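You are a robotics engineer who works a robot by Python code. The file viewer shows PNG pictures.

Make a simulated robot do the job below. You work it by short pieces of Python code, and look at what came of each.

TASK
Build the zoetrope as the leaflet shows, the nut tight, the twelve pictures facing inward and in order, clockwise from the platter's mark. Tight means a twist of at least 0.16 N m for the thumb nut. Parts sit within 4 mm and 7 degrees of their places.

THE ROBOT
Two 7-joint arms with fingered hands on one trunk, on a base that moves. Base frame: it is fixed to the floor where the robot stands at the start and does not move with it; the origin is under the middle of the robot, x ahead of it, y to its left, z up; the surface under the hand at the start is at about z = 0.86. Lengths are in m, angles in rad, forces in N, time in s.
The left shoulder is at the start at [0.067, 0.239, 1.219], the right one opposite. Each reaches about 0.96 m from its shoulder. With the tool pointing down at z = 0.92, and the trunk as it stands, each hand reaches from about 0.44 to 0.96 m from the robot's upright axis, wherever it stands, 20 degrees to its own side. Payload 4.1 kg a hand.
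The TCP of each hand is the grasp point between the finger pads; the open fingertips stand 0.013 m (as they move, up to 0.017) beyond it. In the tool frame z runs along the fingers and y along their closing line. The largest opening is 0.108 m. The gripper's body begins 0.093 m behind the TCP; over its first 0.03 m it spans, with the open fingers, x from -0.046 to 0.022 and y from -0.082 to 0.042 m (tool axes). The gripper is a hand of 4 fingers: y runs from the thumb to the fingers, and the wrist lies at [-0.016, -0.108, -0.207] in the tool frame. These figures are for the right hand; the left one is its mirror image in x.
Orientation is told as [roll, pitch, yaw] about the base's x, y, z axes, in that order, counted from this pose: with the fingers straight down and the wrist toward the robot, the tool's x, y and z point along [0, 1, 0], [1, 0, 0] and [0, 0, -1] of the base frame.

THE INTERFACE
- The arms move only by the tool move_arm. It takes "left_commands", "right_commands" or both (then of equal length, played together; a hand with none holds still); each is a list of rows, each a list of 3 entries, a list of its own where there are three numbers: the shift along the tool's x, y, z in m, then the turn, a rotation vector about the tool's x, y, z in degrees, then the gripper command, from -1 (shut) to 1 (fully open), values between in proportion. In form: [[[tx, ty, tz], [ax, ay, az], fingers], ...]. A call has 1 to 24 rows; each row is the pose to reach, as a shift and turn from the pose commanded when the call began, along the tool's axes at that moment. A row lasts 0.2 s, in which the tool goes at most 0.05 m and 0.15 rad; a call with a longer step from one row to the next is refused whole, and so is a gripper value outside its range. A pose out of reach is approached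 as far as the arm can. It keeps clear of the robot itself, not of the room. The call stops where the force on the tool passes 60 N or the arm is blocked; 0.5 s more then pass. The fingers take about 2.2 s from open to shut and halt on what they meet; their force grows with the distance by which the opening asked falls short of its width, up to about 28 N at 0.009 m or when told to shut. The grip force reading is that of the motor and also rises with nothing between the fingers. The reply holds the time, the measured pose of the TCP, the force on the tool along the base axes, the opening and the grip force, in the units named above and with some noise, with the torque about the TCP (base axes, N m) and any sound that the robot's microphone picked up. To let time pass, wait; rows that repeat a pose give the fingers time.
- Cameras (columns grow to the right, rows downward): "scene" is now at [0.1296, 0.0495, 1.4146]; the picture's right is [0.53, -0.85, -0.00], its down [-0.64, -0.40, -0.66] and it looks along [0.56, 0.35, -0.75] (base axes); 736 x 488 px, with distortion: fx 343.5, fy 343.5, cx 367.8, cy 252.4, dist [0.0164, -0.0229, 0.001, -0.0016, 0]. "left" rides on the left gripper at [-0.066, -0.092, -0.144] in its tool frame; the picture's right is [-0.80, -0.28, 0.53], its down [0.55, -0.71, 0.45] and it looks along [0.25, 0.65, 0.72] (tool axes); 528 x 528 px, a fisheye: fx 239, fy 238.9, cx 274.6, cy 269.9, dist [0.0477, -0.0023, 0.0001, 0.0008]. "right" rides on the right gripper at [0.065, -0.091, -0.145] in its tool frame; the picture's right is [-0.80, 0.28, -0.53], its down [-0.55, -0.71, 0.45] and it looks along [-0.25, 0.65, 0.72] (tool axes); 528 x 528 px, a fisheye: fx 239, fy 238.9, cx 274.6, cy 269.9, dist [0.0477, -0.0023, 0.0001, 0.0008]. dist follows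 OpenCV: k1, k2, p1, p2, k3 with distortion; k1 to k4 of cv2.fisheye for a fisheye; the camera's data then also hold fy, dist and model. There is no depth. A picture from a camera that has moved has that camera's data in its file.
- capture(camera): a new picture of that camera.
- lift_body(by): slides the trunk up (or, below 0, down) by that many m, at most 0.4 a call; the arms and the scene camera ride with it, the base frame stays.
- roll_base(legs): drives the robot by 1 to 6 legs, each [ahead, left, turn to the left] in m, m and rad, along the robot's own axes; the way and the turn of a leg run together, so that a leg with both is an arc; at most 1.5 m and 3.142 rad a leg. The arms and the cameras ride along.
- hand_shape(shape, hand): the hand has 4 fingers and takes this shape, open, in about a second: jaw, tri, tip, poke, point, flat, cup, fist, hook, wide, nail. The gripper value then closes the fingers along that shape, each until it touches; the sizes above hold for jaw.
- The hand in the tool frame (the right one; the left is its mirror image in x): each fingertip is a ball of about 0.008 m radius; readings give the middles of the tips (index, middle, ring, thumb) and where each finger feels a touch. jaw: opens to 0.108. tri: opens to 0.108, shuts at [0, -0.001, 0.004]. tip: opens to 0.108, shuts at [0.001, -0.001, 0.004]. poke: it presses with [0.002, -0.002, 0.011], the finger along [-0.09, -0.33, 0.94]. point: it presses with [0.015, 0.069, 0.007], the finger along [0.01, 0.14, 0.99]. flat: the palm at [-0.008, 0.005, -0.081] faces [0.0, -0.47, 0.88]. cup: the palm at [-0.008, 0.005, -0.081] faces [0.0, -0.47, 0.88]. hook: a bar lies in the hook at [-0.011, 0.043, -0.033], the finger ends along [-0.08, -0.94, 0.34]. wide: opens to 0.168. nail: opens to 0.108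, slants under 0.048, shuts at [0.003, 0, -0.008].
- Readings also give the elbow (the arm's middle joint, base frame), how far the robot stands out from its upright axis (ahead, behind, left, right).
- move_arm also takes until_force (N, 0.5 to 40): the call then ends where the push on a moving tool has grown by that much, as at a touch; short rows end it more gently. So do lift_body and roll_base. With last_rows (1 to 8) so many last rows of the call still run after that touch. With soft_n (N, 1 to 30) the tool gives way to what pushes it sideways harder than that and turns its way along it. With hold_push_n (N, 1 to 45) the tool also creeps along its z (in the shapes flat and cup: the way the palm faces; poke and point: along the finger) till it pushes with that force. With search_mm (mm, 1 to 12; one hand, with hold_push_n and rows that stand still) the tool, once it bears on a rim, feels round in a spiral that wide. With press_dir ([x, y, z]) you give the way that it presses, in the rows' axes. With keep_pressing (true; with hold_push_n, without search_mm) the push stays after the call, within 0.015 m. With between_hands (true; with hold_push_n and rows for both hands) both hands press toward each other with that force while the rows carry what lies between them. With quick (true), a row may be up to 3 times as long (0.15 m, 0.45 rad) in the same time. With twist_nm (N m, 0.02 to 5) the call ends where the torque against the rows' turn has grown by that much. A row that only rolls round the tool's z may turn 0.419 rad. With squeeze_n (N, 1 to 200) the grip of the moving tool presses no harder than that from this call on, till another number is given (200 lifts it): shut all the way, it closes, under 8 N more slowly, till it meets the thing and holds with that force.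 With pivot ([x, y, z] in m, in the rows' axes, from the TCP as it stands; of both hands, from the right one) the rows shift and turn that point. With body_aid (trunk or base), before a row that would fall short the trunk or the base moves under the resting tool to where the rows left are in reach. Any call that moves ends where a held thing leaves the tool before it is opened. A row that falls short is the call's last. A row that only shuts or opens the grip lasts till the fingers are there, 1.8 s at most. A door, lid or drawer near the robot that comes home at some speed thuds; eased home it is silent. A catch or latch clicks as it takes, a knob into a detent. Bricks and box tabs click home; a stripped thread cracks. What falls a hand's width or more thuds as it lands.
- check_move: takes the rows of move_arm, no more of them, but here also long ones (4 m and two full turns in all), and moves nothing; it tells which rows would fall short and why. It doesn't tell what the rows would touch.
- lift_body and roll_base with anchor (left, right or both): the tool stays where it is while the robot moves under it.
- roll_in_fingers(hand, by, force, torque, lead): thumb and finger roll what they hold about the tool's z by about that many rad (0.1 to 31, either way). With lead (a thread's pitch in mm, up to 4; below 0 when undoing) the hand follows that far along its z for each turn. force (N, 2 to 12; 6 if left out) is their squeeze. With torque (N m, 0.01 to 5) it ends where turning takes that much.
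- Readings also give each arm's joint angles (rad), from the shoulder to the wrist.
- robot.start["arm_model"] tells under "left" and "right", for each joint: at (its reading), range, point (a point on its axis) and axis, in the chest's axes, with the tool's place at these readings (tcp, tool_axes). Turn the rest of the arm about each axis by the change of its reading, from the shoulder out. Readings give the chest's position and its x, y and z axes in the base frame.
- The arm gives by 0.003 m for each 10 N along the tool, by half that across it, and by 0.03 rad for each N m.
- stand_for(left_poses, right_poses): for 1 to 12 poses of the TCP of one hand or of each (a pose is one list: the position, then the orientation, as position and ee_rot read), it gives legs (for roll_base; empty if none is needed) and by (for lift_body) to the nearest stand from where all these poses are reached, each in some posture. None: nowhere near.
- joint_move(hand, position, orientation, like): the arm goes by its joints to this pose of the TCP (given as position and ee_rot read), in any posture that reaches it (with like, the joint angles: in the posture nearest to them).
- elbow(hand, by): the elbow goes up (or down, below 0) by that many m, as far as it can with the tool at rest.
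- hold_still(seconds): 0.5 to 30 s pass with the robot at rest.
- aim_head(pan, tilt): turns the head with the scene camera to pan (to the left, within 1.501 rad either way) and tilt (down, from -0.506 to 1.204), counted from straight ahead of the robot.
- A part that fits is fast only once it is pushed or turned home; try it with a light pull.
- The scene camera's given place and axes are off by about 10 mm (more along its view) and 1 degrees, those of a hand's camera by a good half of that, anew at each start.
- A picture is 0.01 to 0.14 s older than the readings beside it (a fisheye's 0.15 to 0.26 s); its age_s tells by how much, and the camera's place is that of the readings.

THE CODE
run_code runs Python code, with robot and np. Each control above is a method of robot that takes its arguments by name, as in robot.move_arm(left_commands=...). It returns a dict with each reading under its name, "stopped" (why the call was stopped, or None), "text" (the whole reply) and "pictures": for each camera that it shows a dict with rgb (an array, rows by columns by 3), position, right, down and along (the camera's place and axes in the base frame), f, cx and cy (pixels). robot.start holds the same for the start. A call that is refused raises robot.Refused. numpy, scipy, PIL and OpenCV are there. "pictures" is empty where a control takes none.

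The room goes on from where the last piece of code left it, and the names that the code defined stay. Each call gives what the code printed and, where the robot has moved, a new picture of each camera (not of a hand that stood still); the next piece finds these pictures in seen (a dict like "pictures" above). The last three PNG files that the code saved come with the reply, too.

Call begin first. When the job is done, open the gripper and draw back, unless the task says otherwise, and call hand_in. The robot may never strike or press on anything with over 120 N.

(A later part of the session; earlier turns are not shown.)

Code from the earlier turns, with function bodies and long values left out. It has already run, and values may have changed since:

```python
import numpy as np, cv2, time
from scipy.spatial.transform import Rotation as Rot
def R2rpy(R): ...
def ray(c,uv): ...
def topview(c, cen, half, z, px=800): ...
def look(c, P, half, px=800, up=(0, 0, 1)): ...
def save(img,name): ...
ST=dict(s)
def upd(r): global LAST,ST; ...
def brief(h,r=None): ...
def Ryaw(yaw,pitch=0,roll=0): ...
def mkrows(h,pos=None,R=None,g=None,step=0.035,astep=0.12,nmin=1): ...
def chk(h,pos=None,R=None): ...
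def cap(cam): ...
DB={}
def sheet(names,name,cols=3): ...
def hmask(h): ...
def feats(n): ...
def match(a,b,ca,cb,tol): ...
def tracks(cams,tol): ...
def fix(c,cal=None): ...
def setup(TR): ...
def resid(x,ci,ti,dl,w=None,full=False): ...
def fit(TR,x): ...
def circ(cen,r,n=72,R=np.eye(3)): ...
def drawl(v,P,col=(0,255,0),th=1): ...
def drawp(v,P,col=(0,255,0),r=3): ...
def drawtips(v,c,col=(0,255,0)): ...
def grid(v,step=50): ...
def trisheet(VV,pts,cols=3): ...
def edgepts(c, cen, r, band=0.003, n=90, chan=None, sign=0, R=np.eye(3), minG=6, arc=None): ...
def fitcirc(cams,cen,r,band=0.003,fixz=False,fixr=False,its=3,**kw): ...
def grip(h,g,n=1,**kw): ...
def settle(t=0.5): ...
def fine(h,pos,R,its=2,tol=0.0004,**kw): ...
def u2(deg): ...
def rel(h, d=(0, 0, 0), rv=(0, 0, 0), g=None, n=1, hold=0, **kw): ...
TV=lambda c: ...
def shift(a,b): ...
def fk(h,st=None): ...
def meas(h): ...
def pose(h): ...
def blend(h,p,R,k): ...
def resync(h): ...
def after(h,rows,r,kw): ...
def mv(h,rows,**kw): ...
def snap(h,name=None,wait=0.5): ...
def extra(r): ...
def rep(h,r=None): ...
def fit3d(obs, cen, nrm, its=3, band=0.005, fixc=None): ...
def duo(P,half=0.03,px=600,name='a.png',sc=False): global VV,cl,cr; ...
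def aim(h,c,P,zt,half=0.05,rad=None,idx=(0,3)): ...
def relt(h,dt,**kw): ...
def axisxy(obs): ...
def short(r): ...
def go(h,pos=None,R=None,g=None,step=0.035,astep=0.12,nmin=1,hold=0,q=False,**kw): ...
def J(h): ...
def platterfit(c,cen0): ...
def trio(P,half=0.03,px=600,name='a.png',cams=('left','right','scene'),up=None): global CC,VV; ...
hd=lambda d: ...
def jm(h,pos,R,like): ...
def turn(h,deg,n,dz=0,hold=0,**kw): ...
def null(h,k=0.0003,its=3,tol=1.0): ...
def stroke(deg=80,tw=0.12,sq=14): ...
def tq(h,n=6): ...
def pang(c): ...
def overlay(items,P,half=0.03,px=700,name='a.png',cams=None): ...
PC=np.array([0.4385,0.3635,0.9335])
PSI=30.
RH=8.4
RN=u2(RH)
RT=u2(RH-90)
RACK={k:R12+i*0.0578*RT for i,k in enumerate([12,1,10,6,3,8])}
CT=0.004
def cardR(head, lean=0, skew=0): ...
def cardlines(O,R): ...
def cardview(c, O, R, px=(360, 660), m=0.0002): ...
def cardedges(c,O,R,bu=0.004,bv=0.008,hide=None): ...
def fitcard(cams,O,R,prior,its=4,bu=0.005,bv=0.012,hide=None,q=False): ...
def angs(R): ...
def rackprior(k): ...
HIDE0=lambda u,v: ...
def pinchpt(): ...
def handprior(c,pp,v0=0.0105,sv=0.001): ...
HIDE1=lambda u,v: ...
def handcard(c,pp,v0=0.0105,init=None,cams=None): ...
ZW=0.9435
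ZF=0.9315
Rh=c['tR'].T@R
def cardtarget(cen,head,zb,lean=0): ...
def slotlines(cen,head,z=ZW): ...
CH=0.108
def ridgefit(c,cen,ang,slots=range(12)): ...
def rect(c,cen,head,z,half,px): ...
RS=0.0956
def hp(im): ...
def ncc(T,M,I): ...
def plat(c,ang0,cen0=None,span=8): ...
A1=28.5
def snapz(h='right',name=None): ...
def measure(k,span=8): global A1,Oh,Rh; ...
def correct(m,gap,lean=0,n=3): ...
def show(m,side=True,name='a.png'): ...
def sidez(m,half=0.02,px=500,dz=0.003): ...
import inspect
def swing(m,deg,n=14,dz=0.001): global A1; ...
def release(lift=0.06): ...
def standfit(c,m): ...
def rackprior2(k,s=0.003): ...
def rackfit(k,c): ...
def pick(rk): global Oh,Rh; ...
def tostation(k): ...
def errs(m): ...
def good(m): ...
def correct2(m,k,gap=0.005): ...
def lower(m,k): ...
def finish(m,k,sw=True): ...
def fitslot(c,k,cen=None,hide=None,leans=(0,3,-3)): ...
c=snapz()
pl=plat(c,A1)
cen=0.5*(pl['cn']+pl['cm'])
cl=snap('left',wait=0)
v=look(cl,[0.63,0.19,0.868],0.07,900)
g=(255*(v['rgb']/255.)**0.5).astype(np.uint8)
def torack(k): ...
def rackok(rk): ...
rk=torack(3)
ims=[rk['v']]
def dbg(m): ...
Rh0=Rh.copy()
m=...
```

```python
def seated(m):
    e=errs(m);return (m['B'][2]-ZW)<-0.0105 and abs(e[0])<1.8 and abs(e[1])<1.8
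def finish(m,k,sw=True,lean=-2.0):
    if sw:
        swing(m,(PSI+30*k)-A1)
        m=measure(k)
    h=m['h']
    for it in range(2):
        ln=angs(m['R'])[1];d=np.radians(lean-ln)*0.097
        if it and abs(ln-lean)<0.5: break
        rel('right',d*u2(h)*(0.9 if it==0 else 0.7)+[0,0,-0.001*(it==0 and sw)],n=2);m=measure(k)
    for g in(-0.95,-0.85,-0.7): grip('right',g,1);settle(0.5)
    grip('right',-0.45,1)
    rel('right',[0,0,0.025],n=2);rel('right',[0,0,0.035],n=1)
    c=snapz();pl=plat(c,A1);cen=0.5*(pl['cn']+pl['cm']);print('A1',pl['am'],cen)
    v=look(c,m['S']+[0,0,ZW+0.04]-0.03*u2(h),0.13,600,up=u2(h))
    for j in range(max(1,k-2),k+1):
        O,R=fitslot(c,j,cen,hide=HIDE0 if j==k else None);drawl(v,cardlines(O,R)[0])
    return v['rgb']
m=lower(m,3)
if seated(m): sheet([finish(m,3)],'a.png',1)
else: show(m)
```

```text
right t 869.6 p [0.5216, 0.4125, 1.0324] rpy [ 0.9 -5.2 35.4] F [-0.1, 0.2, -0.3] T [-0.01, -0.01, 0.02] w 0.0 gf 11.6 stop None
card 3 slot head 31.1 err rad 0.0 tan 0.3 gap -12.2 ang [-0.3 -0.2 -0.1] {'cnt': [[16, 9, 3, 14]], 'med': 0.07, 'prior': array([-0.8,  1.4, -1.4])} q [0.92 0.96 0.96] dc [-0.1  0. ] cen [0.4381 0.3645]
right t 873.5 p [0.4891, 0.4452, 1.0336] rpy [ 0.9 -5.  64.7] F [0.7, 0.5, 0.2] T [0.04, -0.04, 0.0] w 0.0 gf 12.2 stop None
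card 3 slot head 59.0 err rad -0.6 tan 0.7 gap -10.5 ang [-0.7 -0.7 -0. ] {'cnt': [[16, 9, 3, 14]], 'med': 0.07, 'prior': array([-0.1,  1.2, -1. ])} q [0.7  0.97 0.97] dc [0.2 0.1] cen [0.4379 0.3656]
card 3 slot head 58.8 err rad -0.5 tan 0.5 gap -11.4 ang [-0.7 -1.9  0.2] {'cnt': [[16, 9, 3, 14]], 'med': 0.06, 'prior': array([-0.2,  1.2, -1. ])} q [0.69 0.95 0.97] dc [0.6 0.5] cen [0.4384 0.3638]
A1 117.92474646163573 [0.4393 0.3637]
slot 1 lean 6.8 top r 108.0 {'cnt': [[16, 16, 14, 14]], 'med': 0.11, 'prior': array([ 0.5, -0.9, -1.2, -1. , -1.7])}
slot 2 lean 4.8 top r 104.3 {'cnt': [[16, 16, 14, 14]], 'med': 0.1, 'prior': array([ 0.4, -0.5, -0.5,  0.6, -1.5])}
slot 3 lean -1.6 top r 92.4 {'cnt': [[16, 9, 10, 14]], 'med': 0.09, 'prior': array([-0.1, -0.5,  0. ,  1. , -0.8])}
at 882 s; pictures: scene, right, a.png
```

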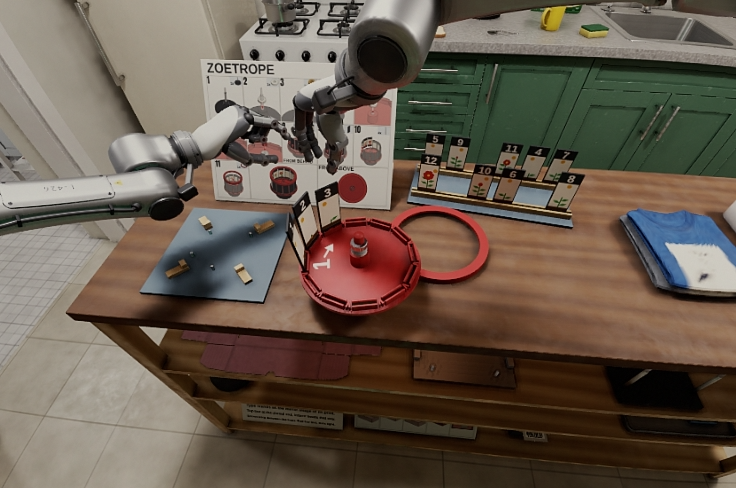

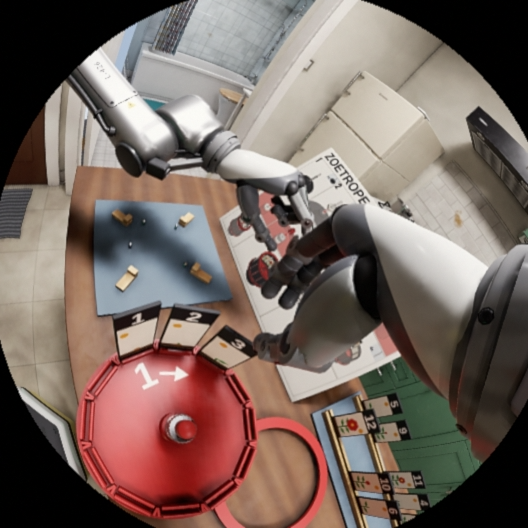

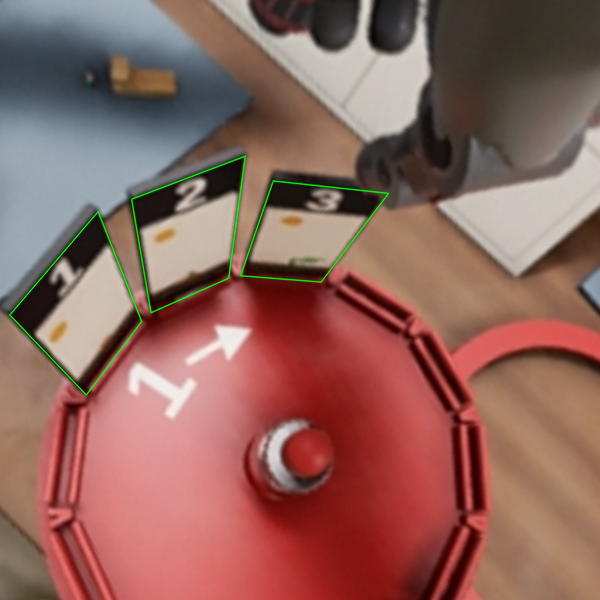

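```python
print(list(DB.keys()))
import glob,os
print(sorted(glob.glob('*.png')),os.getcwd())
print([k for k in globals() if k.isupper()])
```

```text
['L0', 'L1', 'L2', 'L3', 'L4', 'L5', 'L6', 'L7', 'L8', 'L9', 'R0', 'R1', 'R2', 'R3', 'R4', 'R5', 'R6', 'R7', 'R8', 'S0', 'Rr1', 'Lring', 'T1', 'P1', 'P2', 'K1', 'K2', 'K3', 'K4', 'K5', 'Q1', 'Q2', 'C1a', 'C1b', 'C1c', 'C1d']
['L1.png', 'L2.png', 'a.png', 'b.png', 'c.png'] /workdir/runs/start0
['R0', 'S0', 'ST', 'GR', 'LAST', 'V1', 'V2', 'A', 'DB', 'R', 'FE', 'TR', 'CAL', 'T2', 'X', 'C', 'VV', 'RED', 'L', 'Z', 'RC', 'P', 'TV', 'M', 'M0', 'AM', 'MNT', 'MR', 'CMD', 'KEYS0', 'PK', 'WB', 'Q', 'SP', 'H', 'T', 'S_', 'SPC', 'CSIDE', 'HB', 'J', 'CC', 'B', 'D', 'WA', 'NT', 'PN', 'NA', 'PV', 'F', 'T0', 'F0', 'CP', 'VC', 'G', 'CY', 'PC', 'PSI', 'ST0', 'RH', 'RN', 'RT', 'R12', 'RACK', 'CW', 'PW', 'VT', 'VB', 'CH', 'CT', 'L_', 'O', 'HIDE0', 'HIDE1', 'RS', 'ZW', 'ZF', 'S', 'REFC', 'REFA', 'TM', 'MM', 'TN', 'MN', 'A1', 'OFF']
at 882 s; pictures: none, as the robot has not moved
```

View /workdir/runs/start0/L1.png

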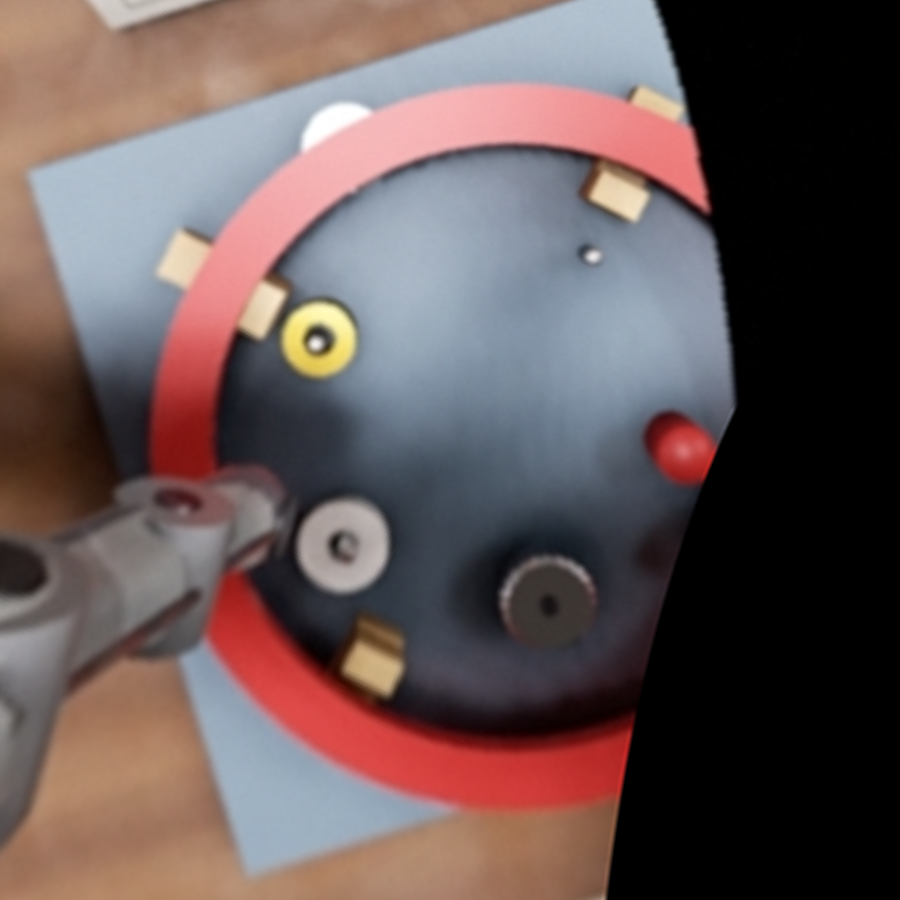

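```python
ks=list(DB.keys())
ims=[]
for k in ks:
    im=cv2.resize(DB[k]['rgb'],(264,264));im=np.ascontiguousarray(im);cv2.putText(im,k,(4,20),0,0.7,(0,255,0),2);ims.append(im)
sheet(ims,'a.png',6)
```

```text
at 882 s; pictures: a.png
```

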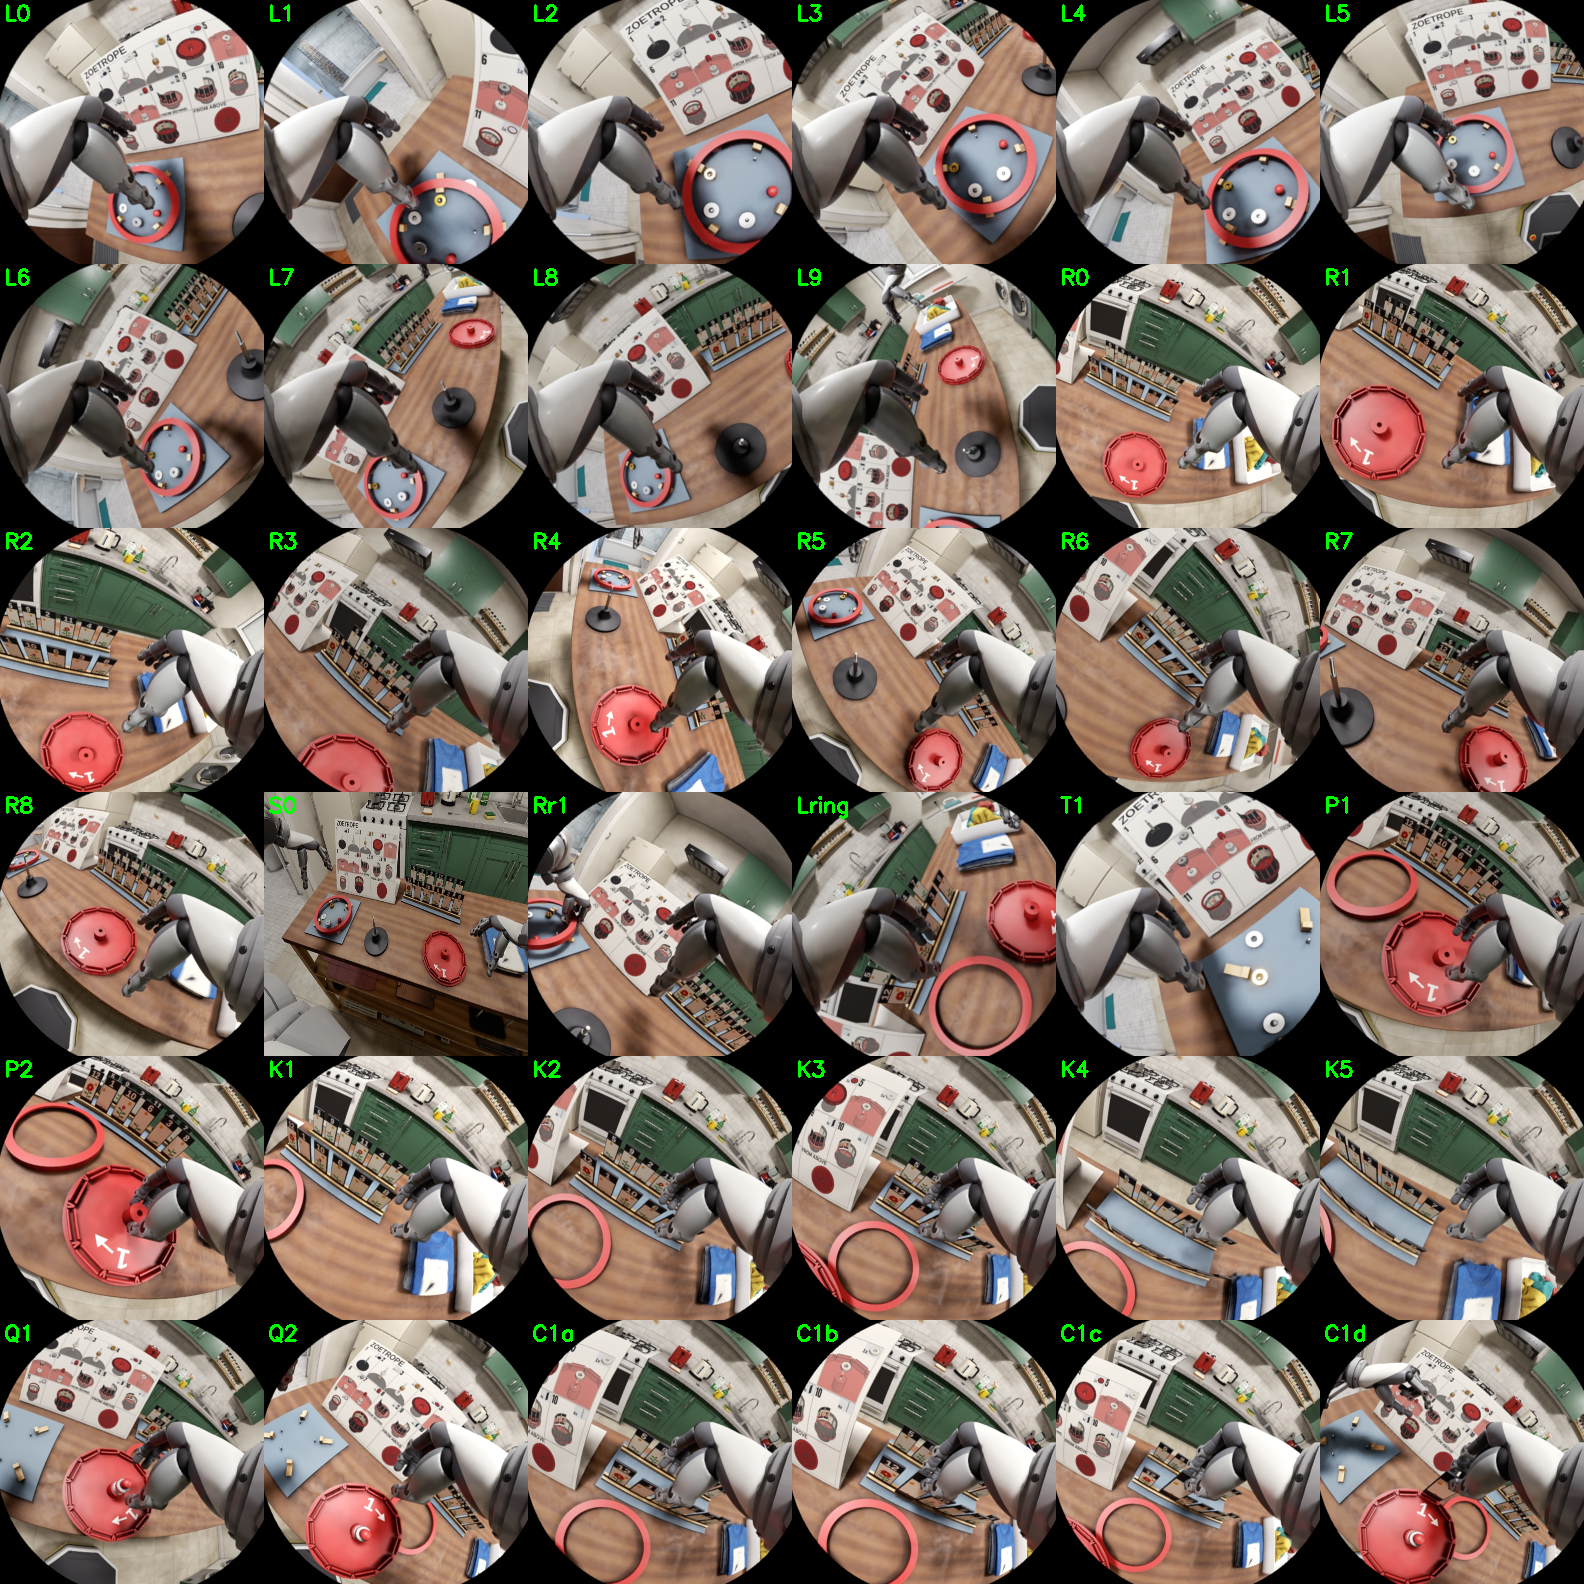

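```python
def zoompx(c,uv,ang=10,px=520,up=(0,0,1)):
    c=fix(c) if c.get('hand')!='scene' else c
    d=ray(c,np.array([uv],float))[0];return look(c,c['position']+d*0.3,0.3*np.tan(np.radians(ang)),px,up=up)['rgb']
ims=[zoompx(DB['T1'],(318,225),13),zoompx(DB['T1'],(412,145),13),zoompx(DB['K3'],(108,200),13),zoompx(DB['P2'],(170,400),16,up=(1,0,0)),zoompx(DB['P2'],(290,490),14,up=(1,0,0)),zoompx(DB['R7'],(50,365),22)]
sheet(ims,'a.png',3)
```

```text
at 882 s; pictures: a.png
```

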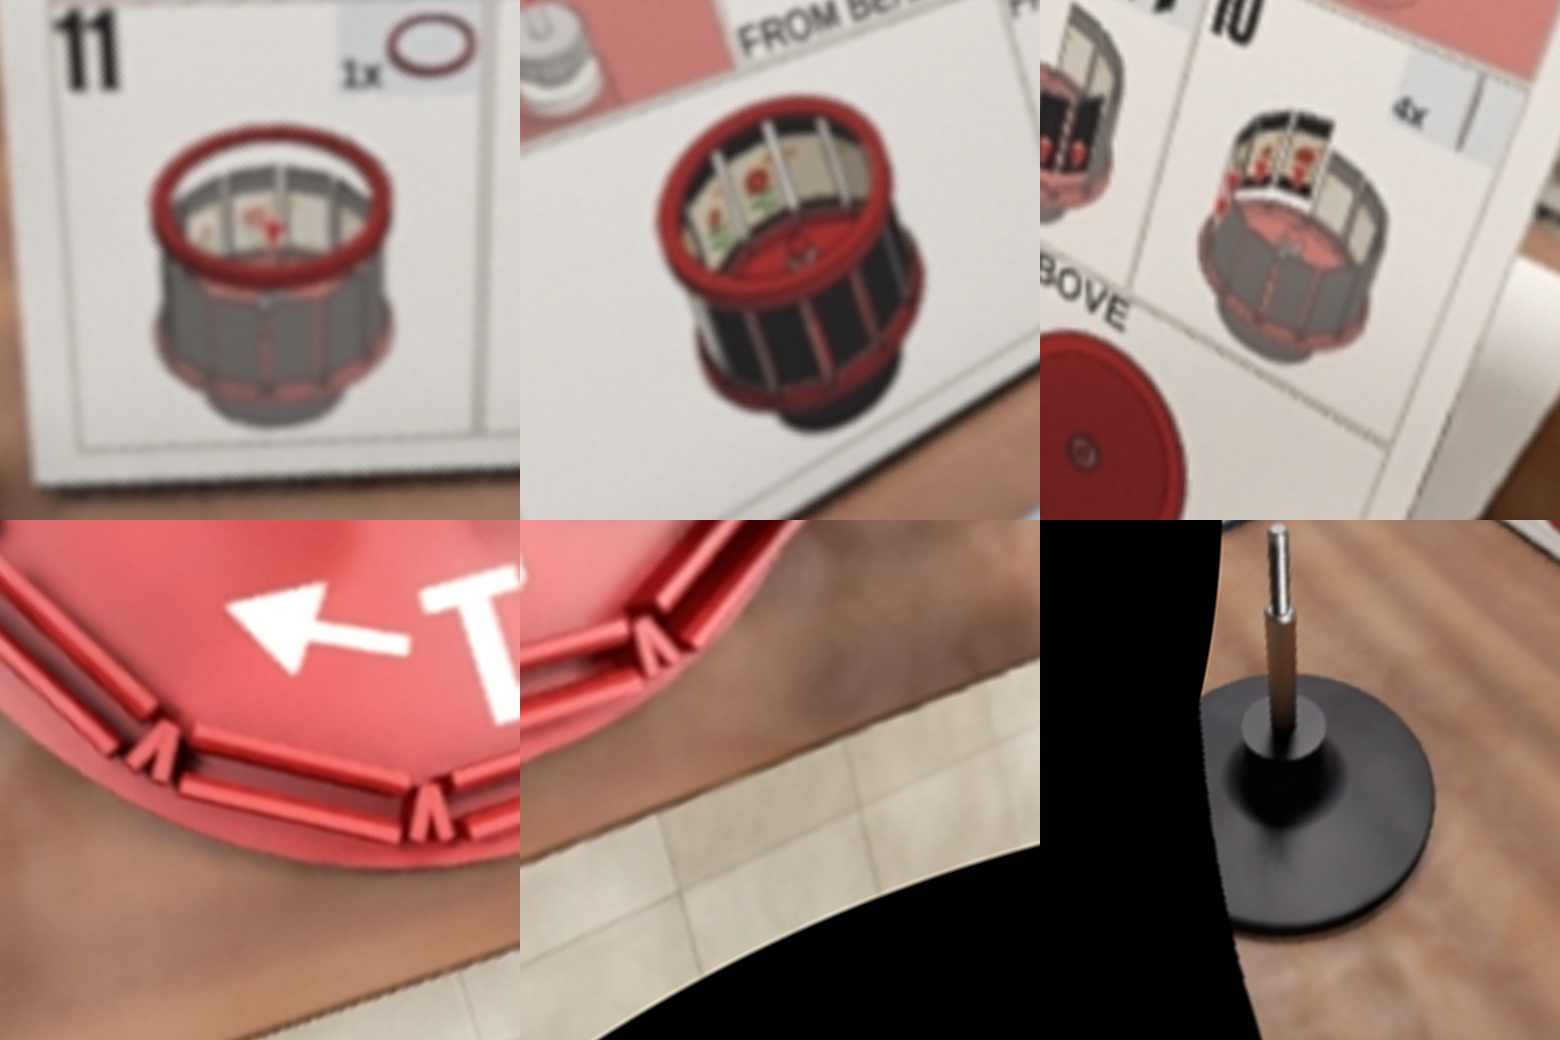

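```python
def survey(ks,name='a.png'):
    c=snapz();pl=plat(c,A1);cen=0.5*(pl['cn']+pl['cm']);print('A1',round(pl['am'],1),cen,'t',ST['time'])
    v=look(c,np.array([*cen,ZW+0.04]),0.16,800,up=u2(60));out={}
    for j in ks:
        O,R=fitslot(c,j,cen,hide=None,leans=(0,3,-3,6,-6));drawl(v,cardlines(O,R)[0]);out[j]=(O,R)
        h=A1-30*(j-1);print('    bottom rad %.1f'%(((O+R@[0,CH,CT/2])[:2]-cen)@u2(h)[:2]*1000))
    return v,out
A1=118
v,o=survey([1,2,3]);settle(20);v,o=survey([1,2,3])
cl=snap('left',wait=0);v2=look(cl,PC+0.09*u2(90)+[0,0,0.06],0.09,800)
sheet([v['rgb'],v2['rgb']],'a.png',2)
```

```text
A1 118.1 [0.4388 0.3635] t 882.4
slot 1 lean 6.8 top r 108.1 {'cnt': [[16, 16, 14, 14]], 'med': 0.1, 'prior': array([ 0.3, -0.8,  0.6, -0.6, -0.6])}
    bottom rad 95.2
slot 2 lean 4.8 top r 104.4 {'cnt': [[16, 16, 14, 14]], 'med': 0.09, 'prior': array([ 0.2, -0.4,  1.3,  1.1, -0.6])}
    bottom rad 95.4
slot 3 lean -1.5 top r 92.5 {'cnt': [[16, 16, 13, 14]], 'med': 0.08, 'prior': array([-0.4, -0.7,  1.7,  1.4,  0.5])}
    bottom rad 95.3
A1 118.1 [0.4389 0.3635] t 902.9
slot 1 lean 6.8 top r 108.1 {'cnt': [[16, 16, 14, 14]], 'med': 0.1, 'prior': array([ 0.3, -0.8,  0.6, -0.5, -0.6])}
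    bottom rad 95.2
slot 2 lean 4.7 top r 104.3 {'cnt': [[16, 16, 14, 14]], 'med': 0.09, 'prior': array([ 0.2, -0.3,  1.3,  0.9, -0.6])}
    bottom rad 95.4
slot 3 lean -1.5 top r 92.5 {'cnt': [[16, 16, 13, 14]], 'med': 0.09, 'prior': array([-0.4, -0.7,  1.7,  1.4,  0.5])}
    bottom rad 95.2
at 903 s; pictures: scene, a.png
```

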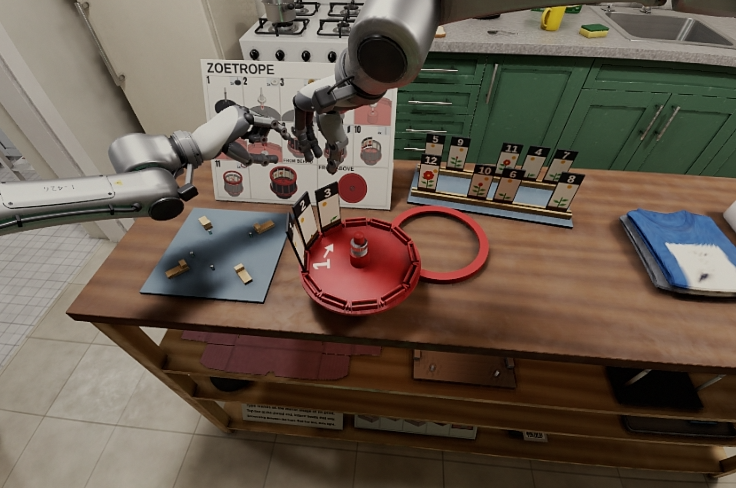

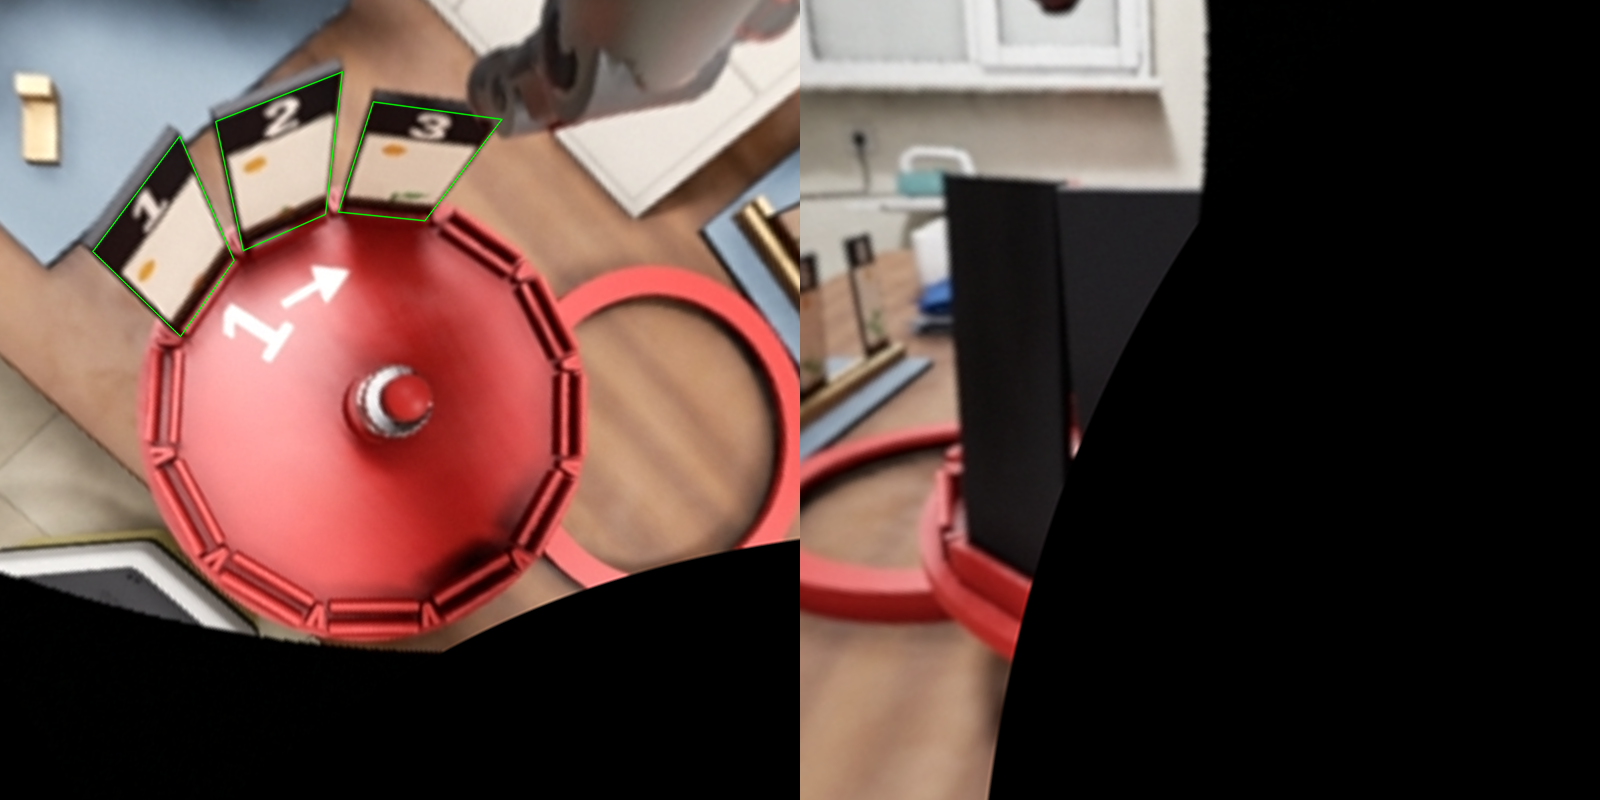

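```python
O,R=o[3];c=snapz();O,R=fitslot(c,3,0.5*(plat(c,A1)['cn']+plat(c,A1)['cm']))
h=A1-60;tg=O+R@[0,0.0105,CT/2];Rt=Ryaw(h,-4)
pos=pose('right')[0]+(tg-Rt@[0,-0.002,0.0035]-c['tp']);pos[2]=1.0325
go('right',pos+[0,0,0.025],Rt,q=True);go('right',pos,Rt,step=0.006,until_force=4)
grip('right',-1,3,squeeze_n=12)
c=snapz();O,R,info=handcard(c,pinchpt());Oh=c['tR'].T@(O-c['tp']);Rh=c['tR'].T@R
m=measure(3);F0=np.array(settle(1)['right_contact_force'])
for i in range(6):
    r=rel('right',[0,0,-0.0008],n=1);r2=settle(0.6);F=np.array(r2['right_contact_force'])-F0
    print(i,r2['right_position'],F.round(1),[l for l in r['text'].split('\n') if 'sound' in l or 'hear' in l or 'click' in l])
    m=measure(3)
    if F[2]>6.5: break
show(m)
```

```text
slot 3 lean -1.5 top r 92.5 {'cnt': [[16, 16, 13, 14]], 'med': 0.08, 'prior': array([-0.3, -0.7,  1.7,  1.4,  0.5])}
right t 905.4 p [0.4874, 0.4439, 1.0331] rpy [ 0.1 -4.1 57.8] F [-0.5, 0.1, -0.5] T [0.02, -0.01, 0.01] w 0.03 gf 0.2 stop None
card 3 slot head 59.2 err rad -0.6 tan -0.4 gap -11.3 ang [ 0.  -2.5  0.4] {'cnt': [[16, 9, 2, 14]], 'med': 0.08, 'prior': array([-0.1,  0.8, -0.8])} q [0.65 0.81 0.97] dc [0.4 1.6] cen [0.4396 0.3649]
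0 [0.4869, 0.4445, 1.0327] [1.1 0.5 1. ] []
card 3 slot head 59.0 err rad -0.7 tan -0.5 gap -12.0 ang [-0.4 -2.1  0.4] {'cnt': [[16, 9, 3, 14]], 'med': 0.05, 'prior': array([-0. ,  0.6, -0.8])} q [0.65 0.82 0.97] dc [0.6 1.6] cen [0.4382 0.3648]
1 [0.4882, 0.4439, 1.0322] [ 0.7 -0.9  2.5] []
card 3 slot head 59.4 err rad -0.4 tan -0.6 gap -13.1 ang [-0.3 -2.1  0.3] {'cnt': [[16, 9, 3, 14]], 'med': 0.08, 'prior': array([ 0.1,  0.9, -1.3])} q [0.59 0.8  0.97] dc [0.7 1.7] cen [0.4387 0.3647]
2 [0.4886, 0.4441, 1.0319] [0.8 0.2 2.5] []
card 3 slot head 59.3 err rad -0.4 tan -0.7 gap -13.6 ang [-0.2 -1.8  0.3] {'cnt': [[16, 9, 3, 14]], 'med': 0.05, 'prior': array([ 0.1,  1.2, -1.3])} q [0.62 0.81 0.97] dc [0.8 1.6] cen [0.4385 0.3646]
3 [0.4865, 0.4446, 1.03] [1.5 0.4 4.8] []
card 3 slot head 59.6 err rad -0.3 tan -0.8 gap -14.2 ang [-0.5 -2.1  0.2] {'cnt': [[16, 9, 3, 14]], 'med': 0.07, 'prior': array([-0. ,  1.2, -1.6])} q [0.61 0.76 0.97] dc [0.9 1.9] cen [0.4384 0.3647]
4 [0.4869, 0.4451, 1.0297] [ 0.9 -0.2  7.2] []
card 3 slot head 59.6 err rad -0.5 tan -1.0 gap -14.1 ang [-0.5 -1.6  0.3] {'cnt': [[16, 9, 3, 14]], 'med': 0.07, 'prior': array([ 0.1,  1.6, -1.6])} q [0.62 0.73 0.97] dc [0.9 2. ] cen [0.4381 0.3649]
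at 919 s; pictures: scene, right, a.png
```

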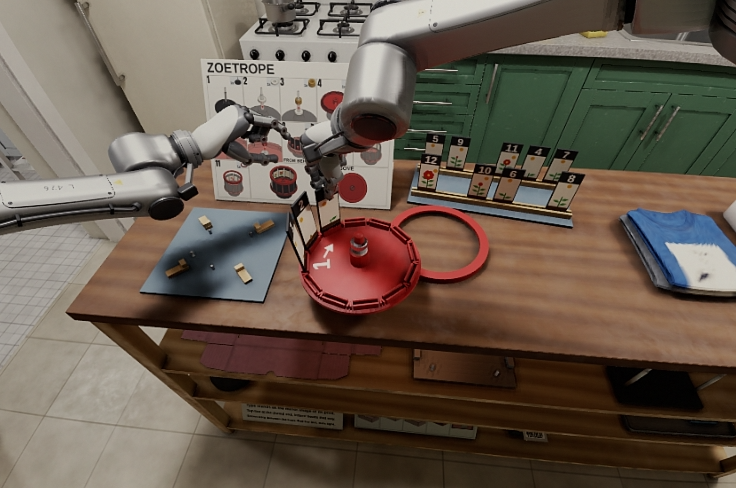

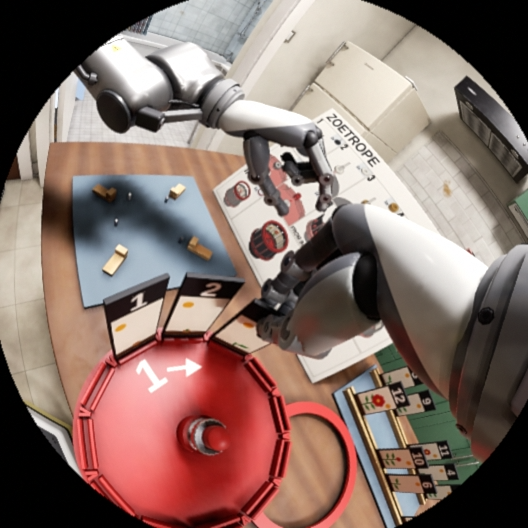

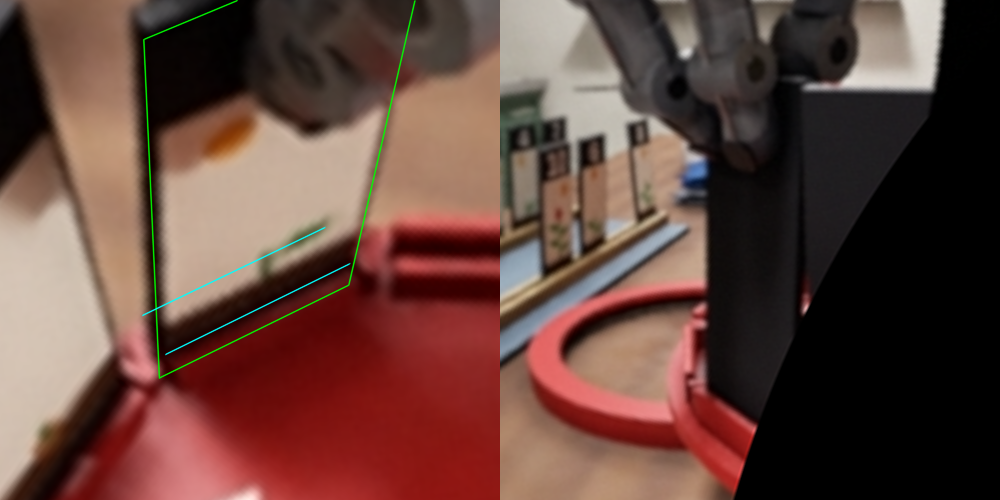

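```python
for i in range(4):
    r=rel('right',[0,0,0.0018],n=1);r2=settle(0.6);F=np.array(r2['right_contact_force'])-F0
    print(i,r2['right_position'],F.round(1))
    m=measure(3)
show(m)
```

```text
0 [0.4873, 0.4451, 1.0319] [-0.2  1.3  3.4]
card 3 slot head 59.5 err rad -0.6 tan -0.8 gap -13.3 ang [-0.4 -1.7  0.2] {'cnt': [[16, 9, 3, 14]], 'med': 0.06, 'prior': array([-0.1,  1.2, -1.2])} q [0.63 0.8  0.97] dc [1.  1.7] cen [0.4383 0.365 ]
1 [0.4864, 0.4448, 1.0314] [0.3 0.5 1.3]
card 3 slot head 60.0 err rad -0.7 tan -0.5 gap -11.7 ang [-0.1 -2.  -0.4] {'cnt': [[16, 9, 3, 14]], 'med': 0.06, 'prior': array([-0.2,  1.2, -1.3])} q [0.63 0.85 0.97] dc [0.7 1.4] cen [0.4386 0.365 ]
2 [0.4875, 0.4448, 1.034] [ 0.5  1.9 -0.3]
card 3 slot head 59.9 err rad -1.0 tan -0.4 gap -10.2 ang [ 0.  -1.8 -0.5] {'cnt': [[16, 9, 3, 14]], 'med': 0.06, 'prior': array([-0.1,  0.8, -0.9])} q [0.63 0.84 0.97] dc [0.5 1.5] cen [0.4391 0.365 ]
3 [0.4871, 0.4451, 1.0363] [ 0.5  0.  -0.7]
card 3 slot head 60.3 err rad -1.1 tan -0.5 gap -9.1 ang [ 0.2 -2.2 -0.6] {'cnt': [[16, 9, 4, 14]], 'med': 0.06, 'prior': array([-0.1,  0.9, -0.9])} q [0.6  0.81 0.97] dc [0.2 1.6] cen [0.4387 0.3662]
at 927 s; pictures: scene, right, a.png
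```

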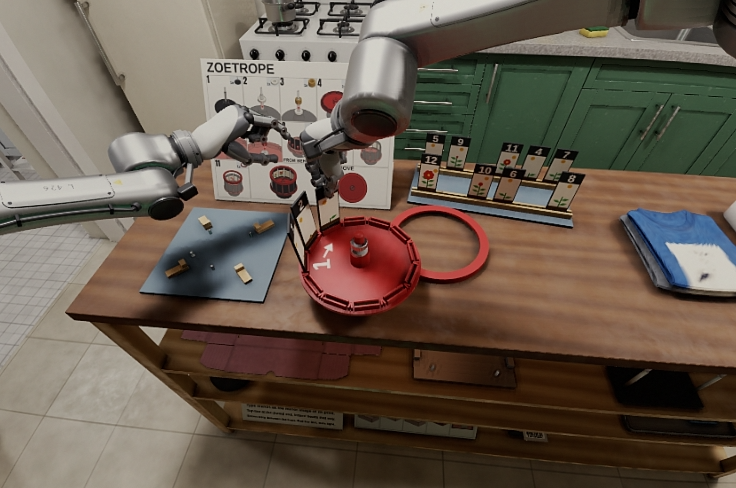

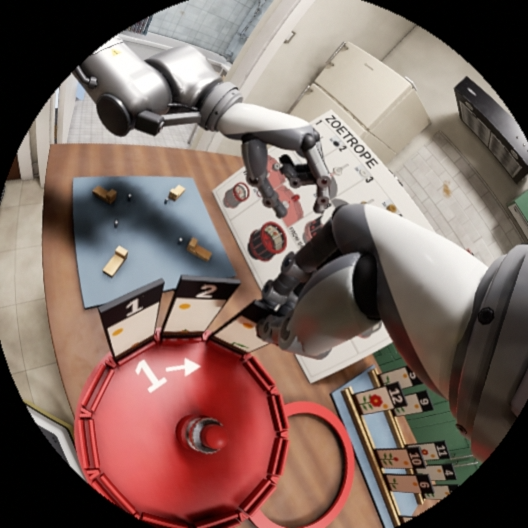

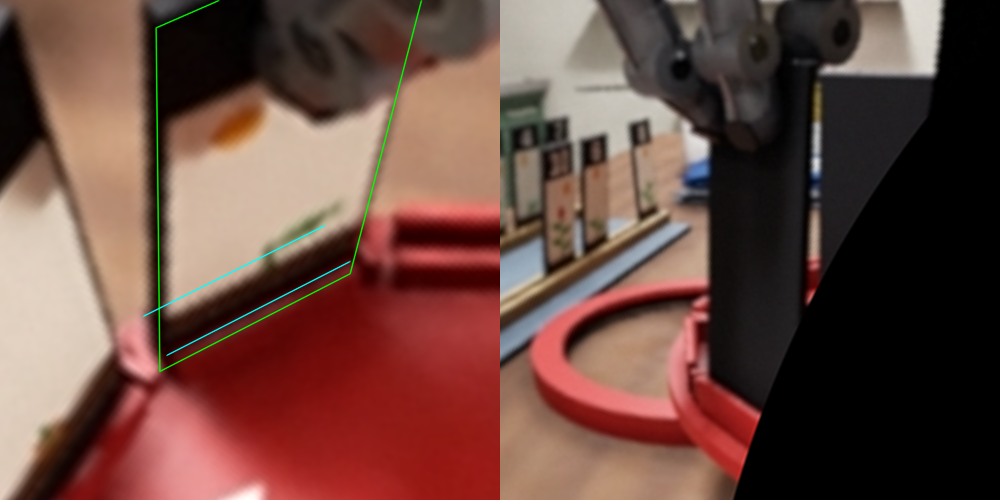

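```python
rel('right',[0,0,-0.0028],n=2,until_force=3);m=measure(3)
for g in(-0.95,-0.85,-0.7): grip('right',g,1);settle(0.5)
grip('right',-0.45,1)
rel('right',[0,0,0.025],n=2);rel('right',[0,0,0.035],n=1)
v,o=survey([1,2,3])
sheet([v['rgb']],'a.png',1)
```

```text
card 3 slot head 60.1 err rad -0.7 tan -0.6 gap -11.4 ang [ 0.  -2.1 -0.3] {'cnt': [[16, 9, 4, 14]], 'med': 0.06, 'prior': array([-0.1,  0.9, -1. ])} q [0.64 0.8  0.97] dc [0.5 1.6] cen [0.4387 0.3639]
A1 119.4 [0.4368 0.3634] t 934.9
slot 1 lean 6.8 top r 108.0 {'cnt': [[16, 16, 14, 14]], 'med': 0.12, 'prior': array([ 0.5, -0.8, -1.2, -1.4, -2. ])}
    bottom rad 95.2
slot 2 lean 6.8 top r 108.0 {'cnt': [[16, 16, 14, 14]], 'med': 0.09, 'prior': array([ 0.2, -0.9, -0.3,  0. , -1.8])}
    bottom rad 95.1
slot 3 lean -1.1 top r 93.2 {'cnt': [[16, 16, 13, 14]], 'med': 0.08, 'prior': array([-0. , -0.9, -0.4,  0.6, -0.8])}
    bottom rad 95.2
at 935 s; pictures: scene, right, a.png
```

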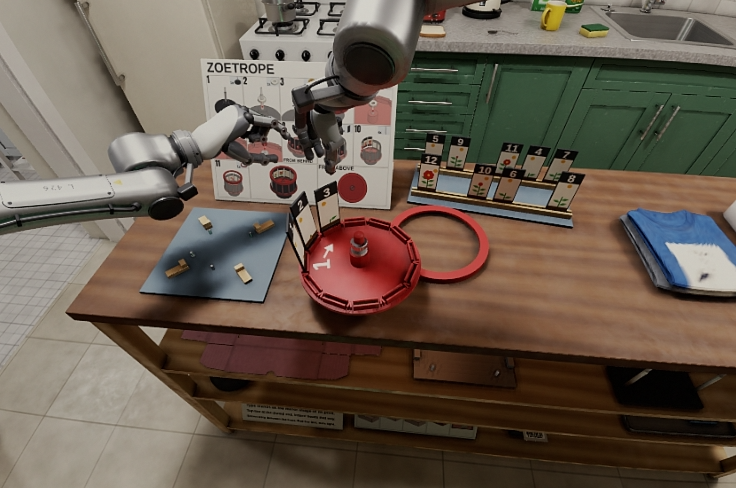

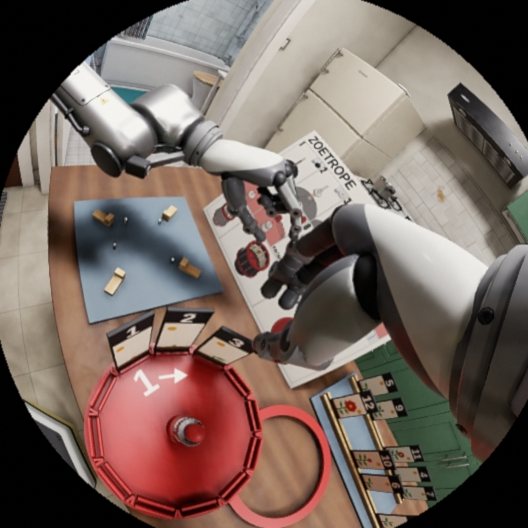

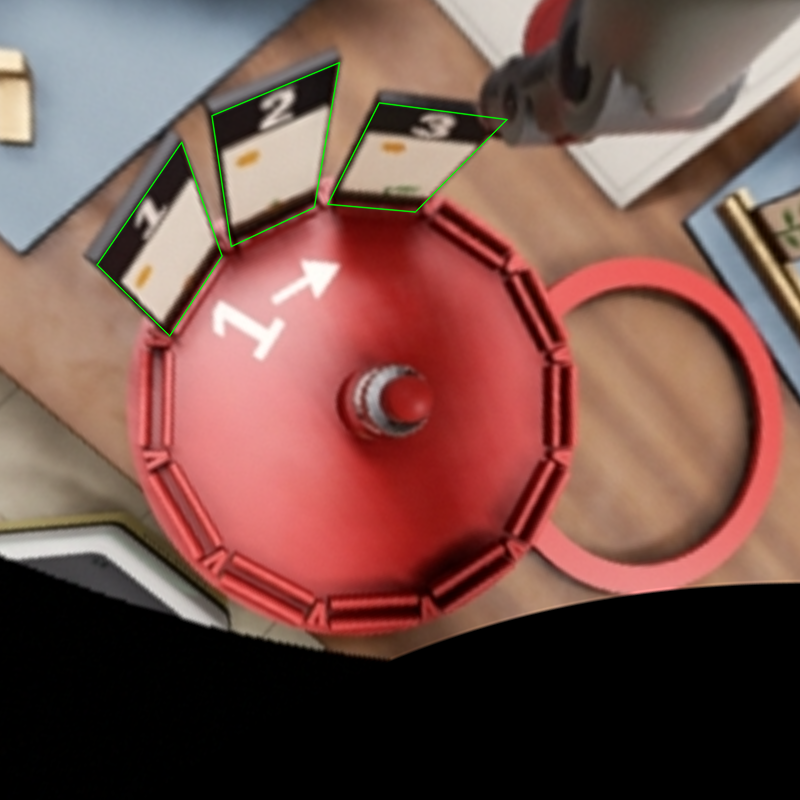

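```python
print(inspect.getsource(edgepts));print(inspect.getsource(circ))
cl=snap('left',wait=0);print(cl['position'],cl['along'],cl['right'],cl['down'])
RC=np.array([0.5974,0.2591,0.875])
go('right',[0.60,0.30,1.10],Ryaw(15),g=-0.4,q=True)
gp=RC+0.0967*u2(-35)
go('right',[gp[0],gp[1],1.05],Ryaw(-35),q=True)
go('right',[gp[0],gp[1],0.92],Ryaw(-35));J('right')
c=snapz()
x=fitcirc([c],RC,0.088,fixz=True)
v=look(c,RC,0.15,700,up=u2(-35));drawl(v,circ(x[:3],x[3]));drawl(v,circ(x[:3],0.1068));sheet([v['rgb']],'a.png',1)
```

```text
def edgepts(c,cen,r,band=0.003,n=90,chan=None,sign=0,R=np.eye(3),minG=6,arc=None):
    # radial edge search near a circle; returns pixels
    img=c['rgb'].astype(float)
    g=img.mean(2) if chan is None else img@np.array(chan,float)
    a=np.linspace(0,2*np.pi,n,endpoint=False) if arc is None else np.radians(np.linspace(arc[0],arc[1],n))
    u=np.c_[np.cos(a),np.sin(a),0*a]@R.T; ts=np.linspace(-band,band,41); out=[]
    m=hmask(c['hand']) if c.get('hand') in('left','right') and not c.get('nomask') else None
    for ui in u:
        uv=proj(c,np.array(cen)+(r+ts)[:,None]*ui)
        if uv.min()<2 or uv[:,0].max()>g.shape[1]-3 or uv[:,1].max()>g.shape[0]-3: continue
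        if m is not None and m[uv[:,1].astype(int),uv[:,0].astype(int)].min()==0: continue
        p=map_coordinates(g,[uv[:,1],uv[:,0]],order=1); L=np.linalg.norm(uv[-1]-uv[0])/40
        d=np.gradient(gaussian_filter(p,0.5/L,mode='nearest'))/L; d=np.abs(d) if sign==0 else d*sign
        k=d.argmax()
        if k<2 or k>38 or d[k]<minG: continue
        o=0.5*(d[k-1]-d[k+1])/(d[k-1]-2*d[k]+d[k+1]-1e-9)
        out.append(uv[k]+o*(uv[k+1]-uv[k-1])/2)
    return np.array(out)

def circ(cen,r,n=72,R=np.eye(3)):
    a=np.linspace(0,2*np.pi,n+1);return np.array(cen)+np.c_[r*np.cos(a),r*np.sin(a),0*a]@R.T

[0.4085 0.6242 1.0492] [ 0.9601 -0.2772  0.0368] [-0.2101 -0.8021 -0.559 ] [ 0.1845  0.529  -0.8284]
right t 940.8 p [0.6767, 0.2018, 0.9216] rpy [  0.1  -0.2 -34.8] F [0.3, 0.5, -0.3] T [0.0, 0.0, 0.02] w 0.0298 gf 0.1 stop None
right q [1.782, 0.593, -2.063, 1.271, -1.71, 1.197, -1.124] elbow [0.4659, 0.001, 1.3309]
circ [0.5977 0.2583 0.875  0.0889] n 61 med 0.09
at 941 s; pictures: scene, right, a.png
```

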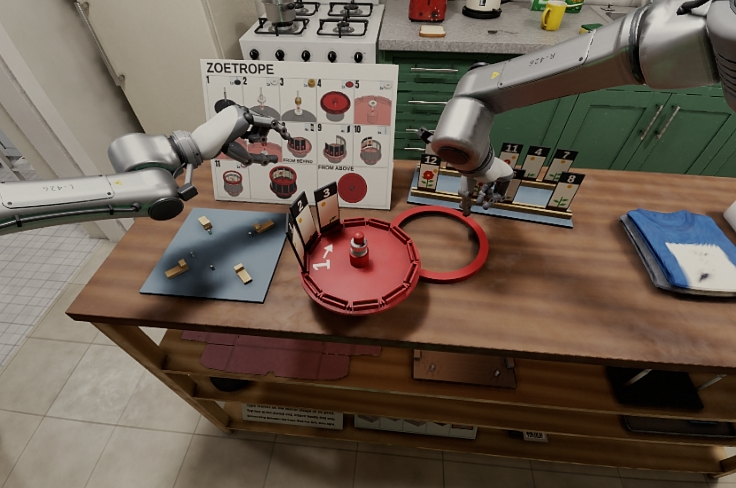

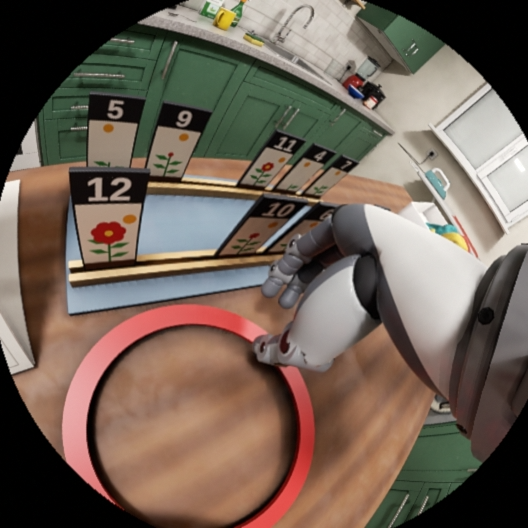

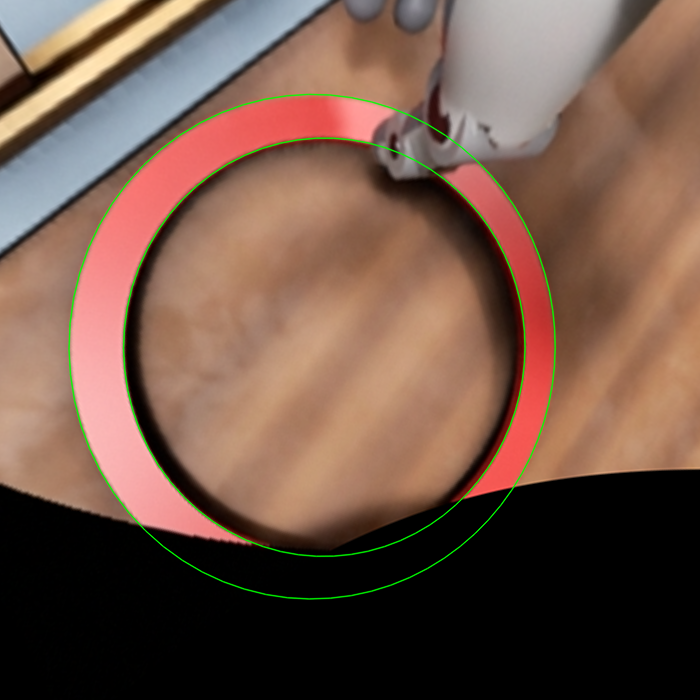

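```python
def ringgrip(x,c,yaw):
    gp=x[:3]+0.0967*u2(yaw);pos=pose('right')[0]+gp-c['tp'];pos[2]=0.8745
    go('right',pos+[0,0,0.02],Ryaw(yaw),q=True);r=go('right',pos,step=0.005,until_force=4)
    for g in(-0.55,-0.65,-0.72): grip('right',g,1,squeeze_n=16)
    grip('right',-1,2,squeeze_n=16);brief('right');print(ST['right_fingertips'])
ringgrip(x,c,-35)
rel('right',[0,0,0.012],n=4);brief('right')
c=snapz()
v=look(c,x[:3]+[0,0,0.012],0.15,700,up=u2(-35));drawl(v,circ(x[:3]+[0,0,0.012],x[3]));drawl(v,circ(x[:3]+[0,0,0.012],0.1068));sheet([v['rgb']],'a.png',1)
```

```text
right t 943.6 p [0.6778, 0.2021, 0.873] rpy [  0.1  -0.2 -34.8] F [0.1, -0.4, -0.2] T [0.02, 0.03, 0.0] w 0.0298 gf 0.0 stop None
right t 947.6 p [0.6786, 0.2039, 0.8742] rpy [  0.1  -0.3 -34.8] F [-0.4, -0.4, 0.2] T [-0.01, -0.01, 0.01] w 0.0142 gf 15.8 stop None
[[0.0102, 0.0131, 0.004], [-0.01, 0.0133, 0.0035], [-0.0273, -0.0047, -0.0698], [0.0001, -0.0138, 0.002]]
right t 948.9 p [0.6774, 0.2024, 0.8865] rpy [  0.1  -0.3 -34.8] F [-0.6, -1.0, 0.2] T [-0.01, -0.06, 0.01] w 0.0135 gf 15.8 stop None
at 949 s; pictures: scene, right, a.png
```

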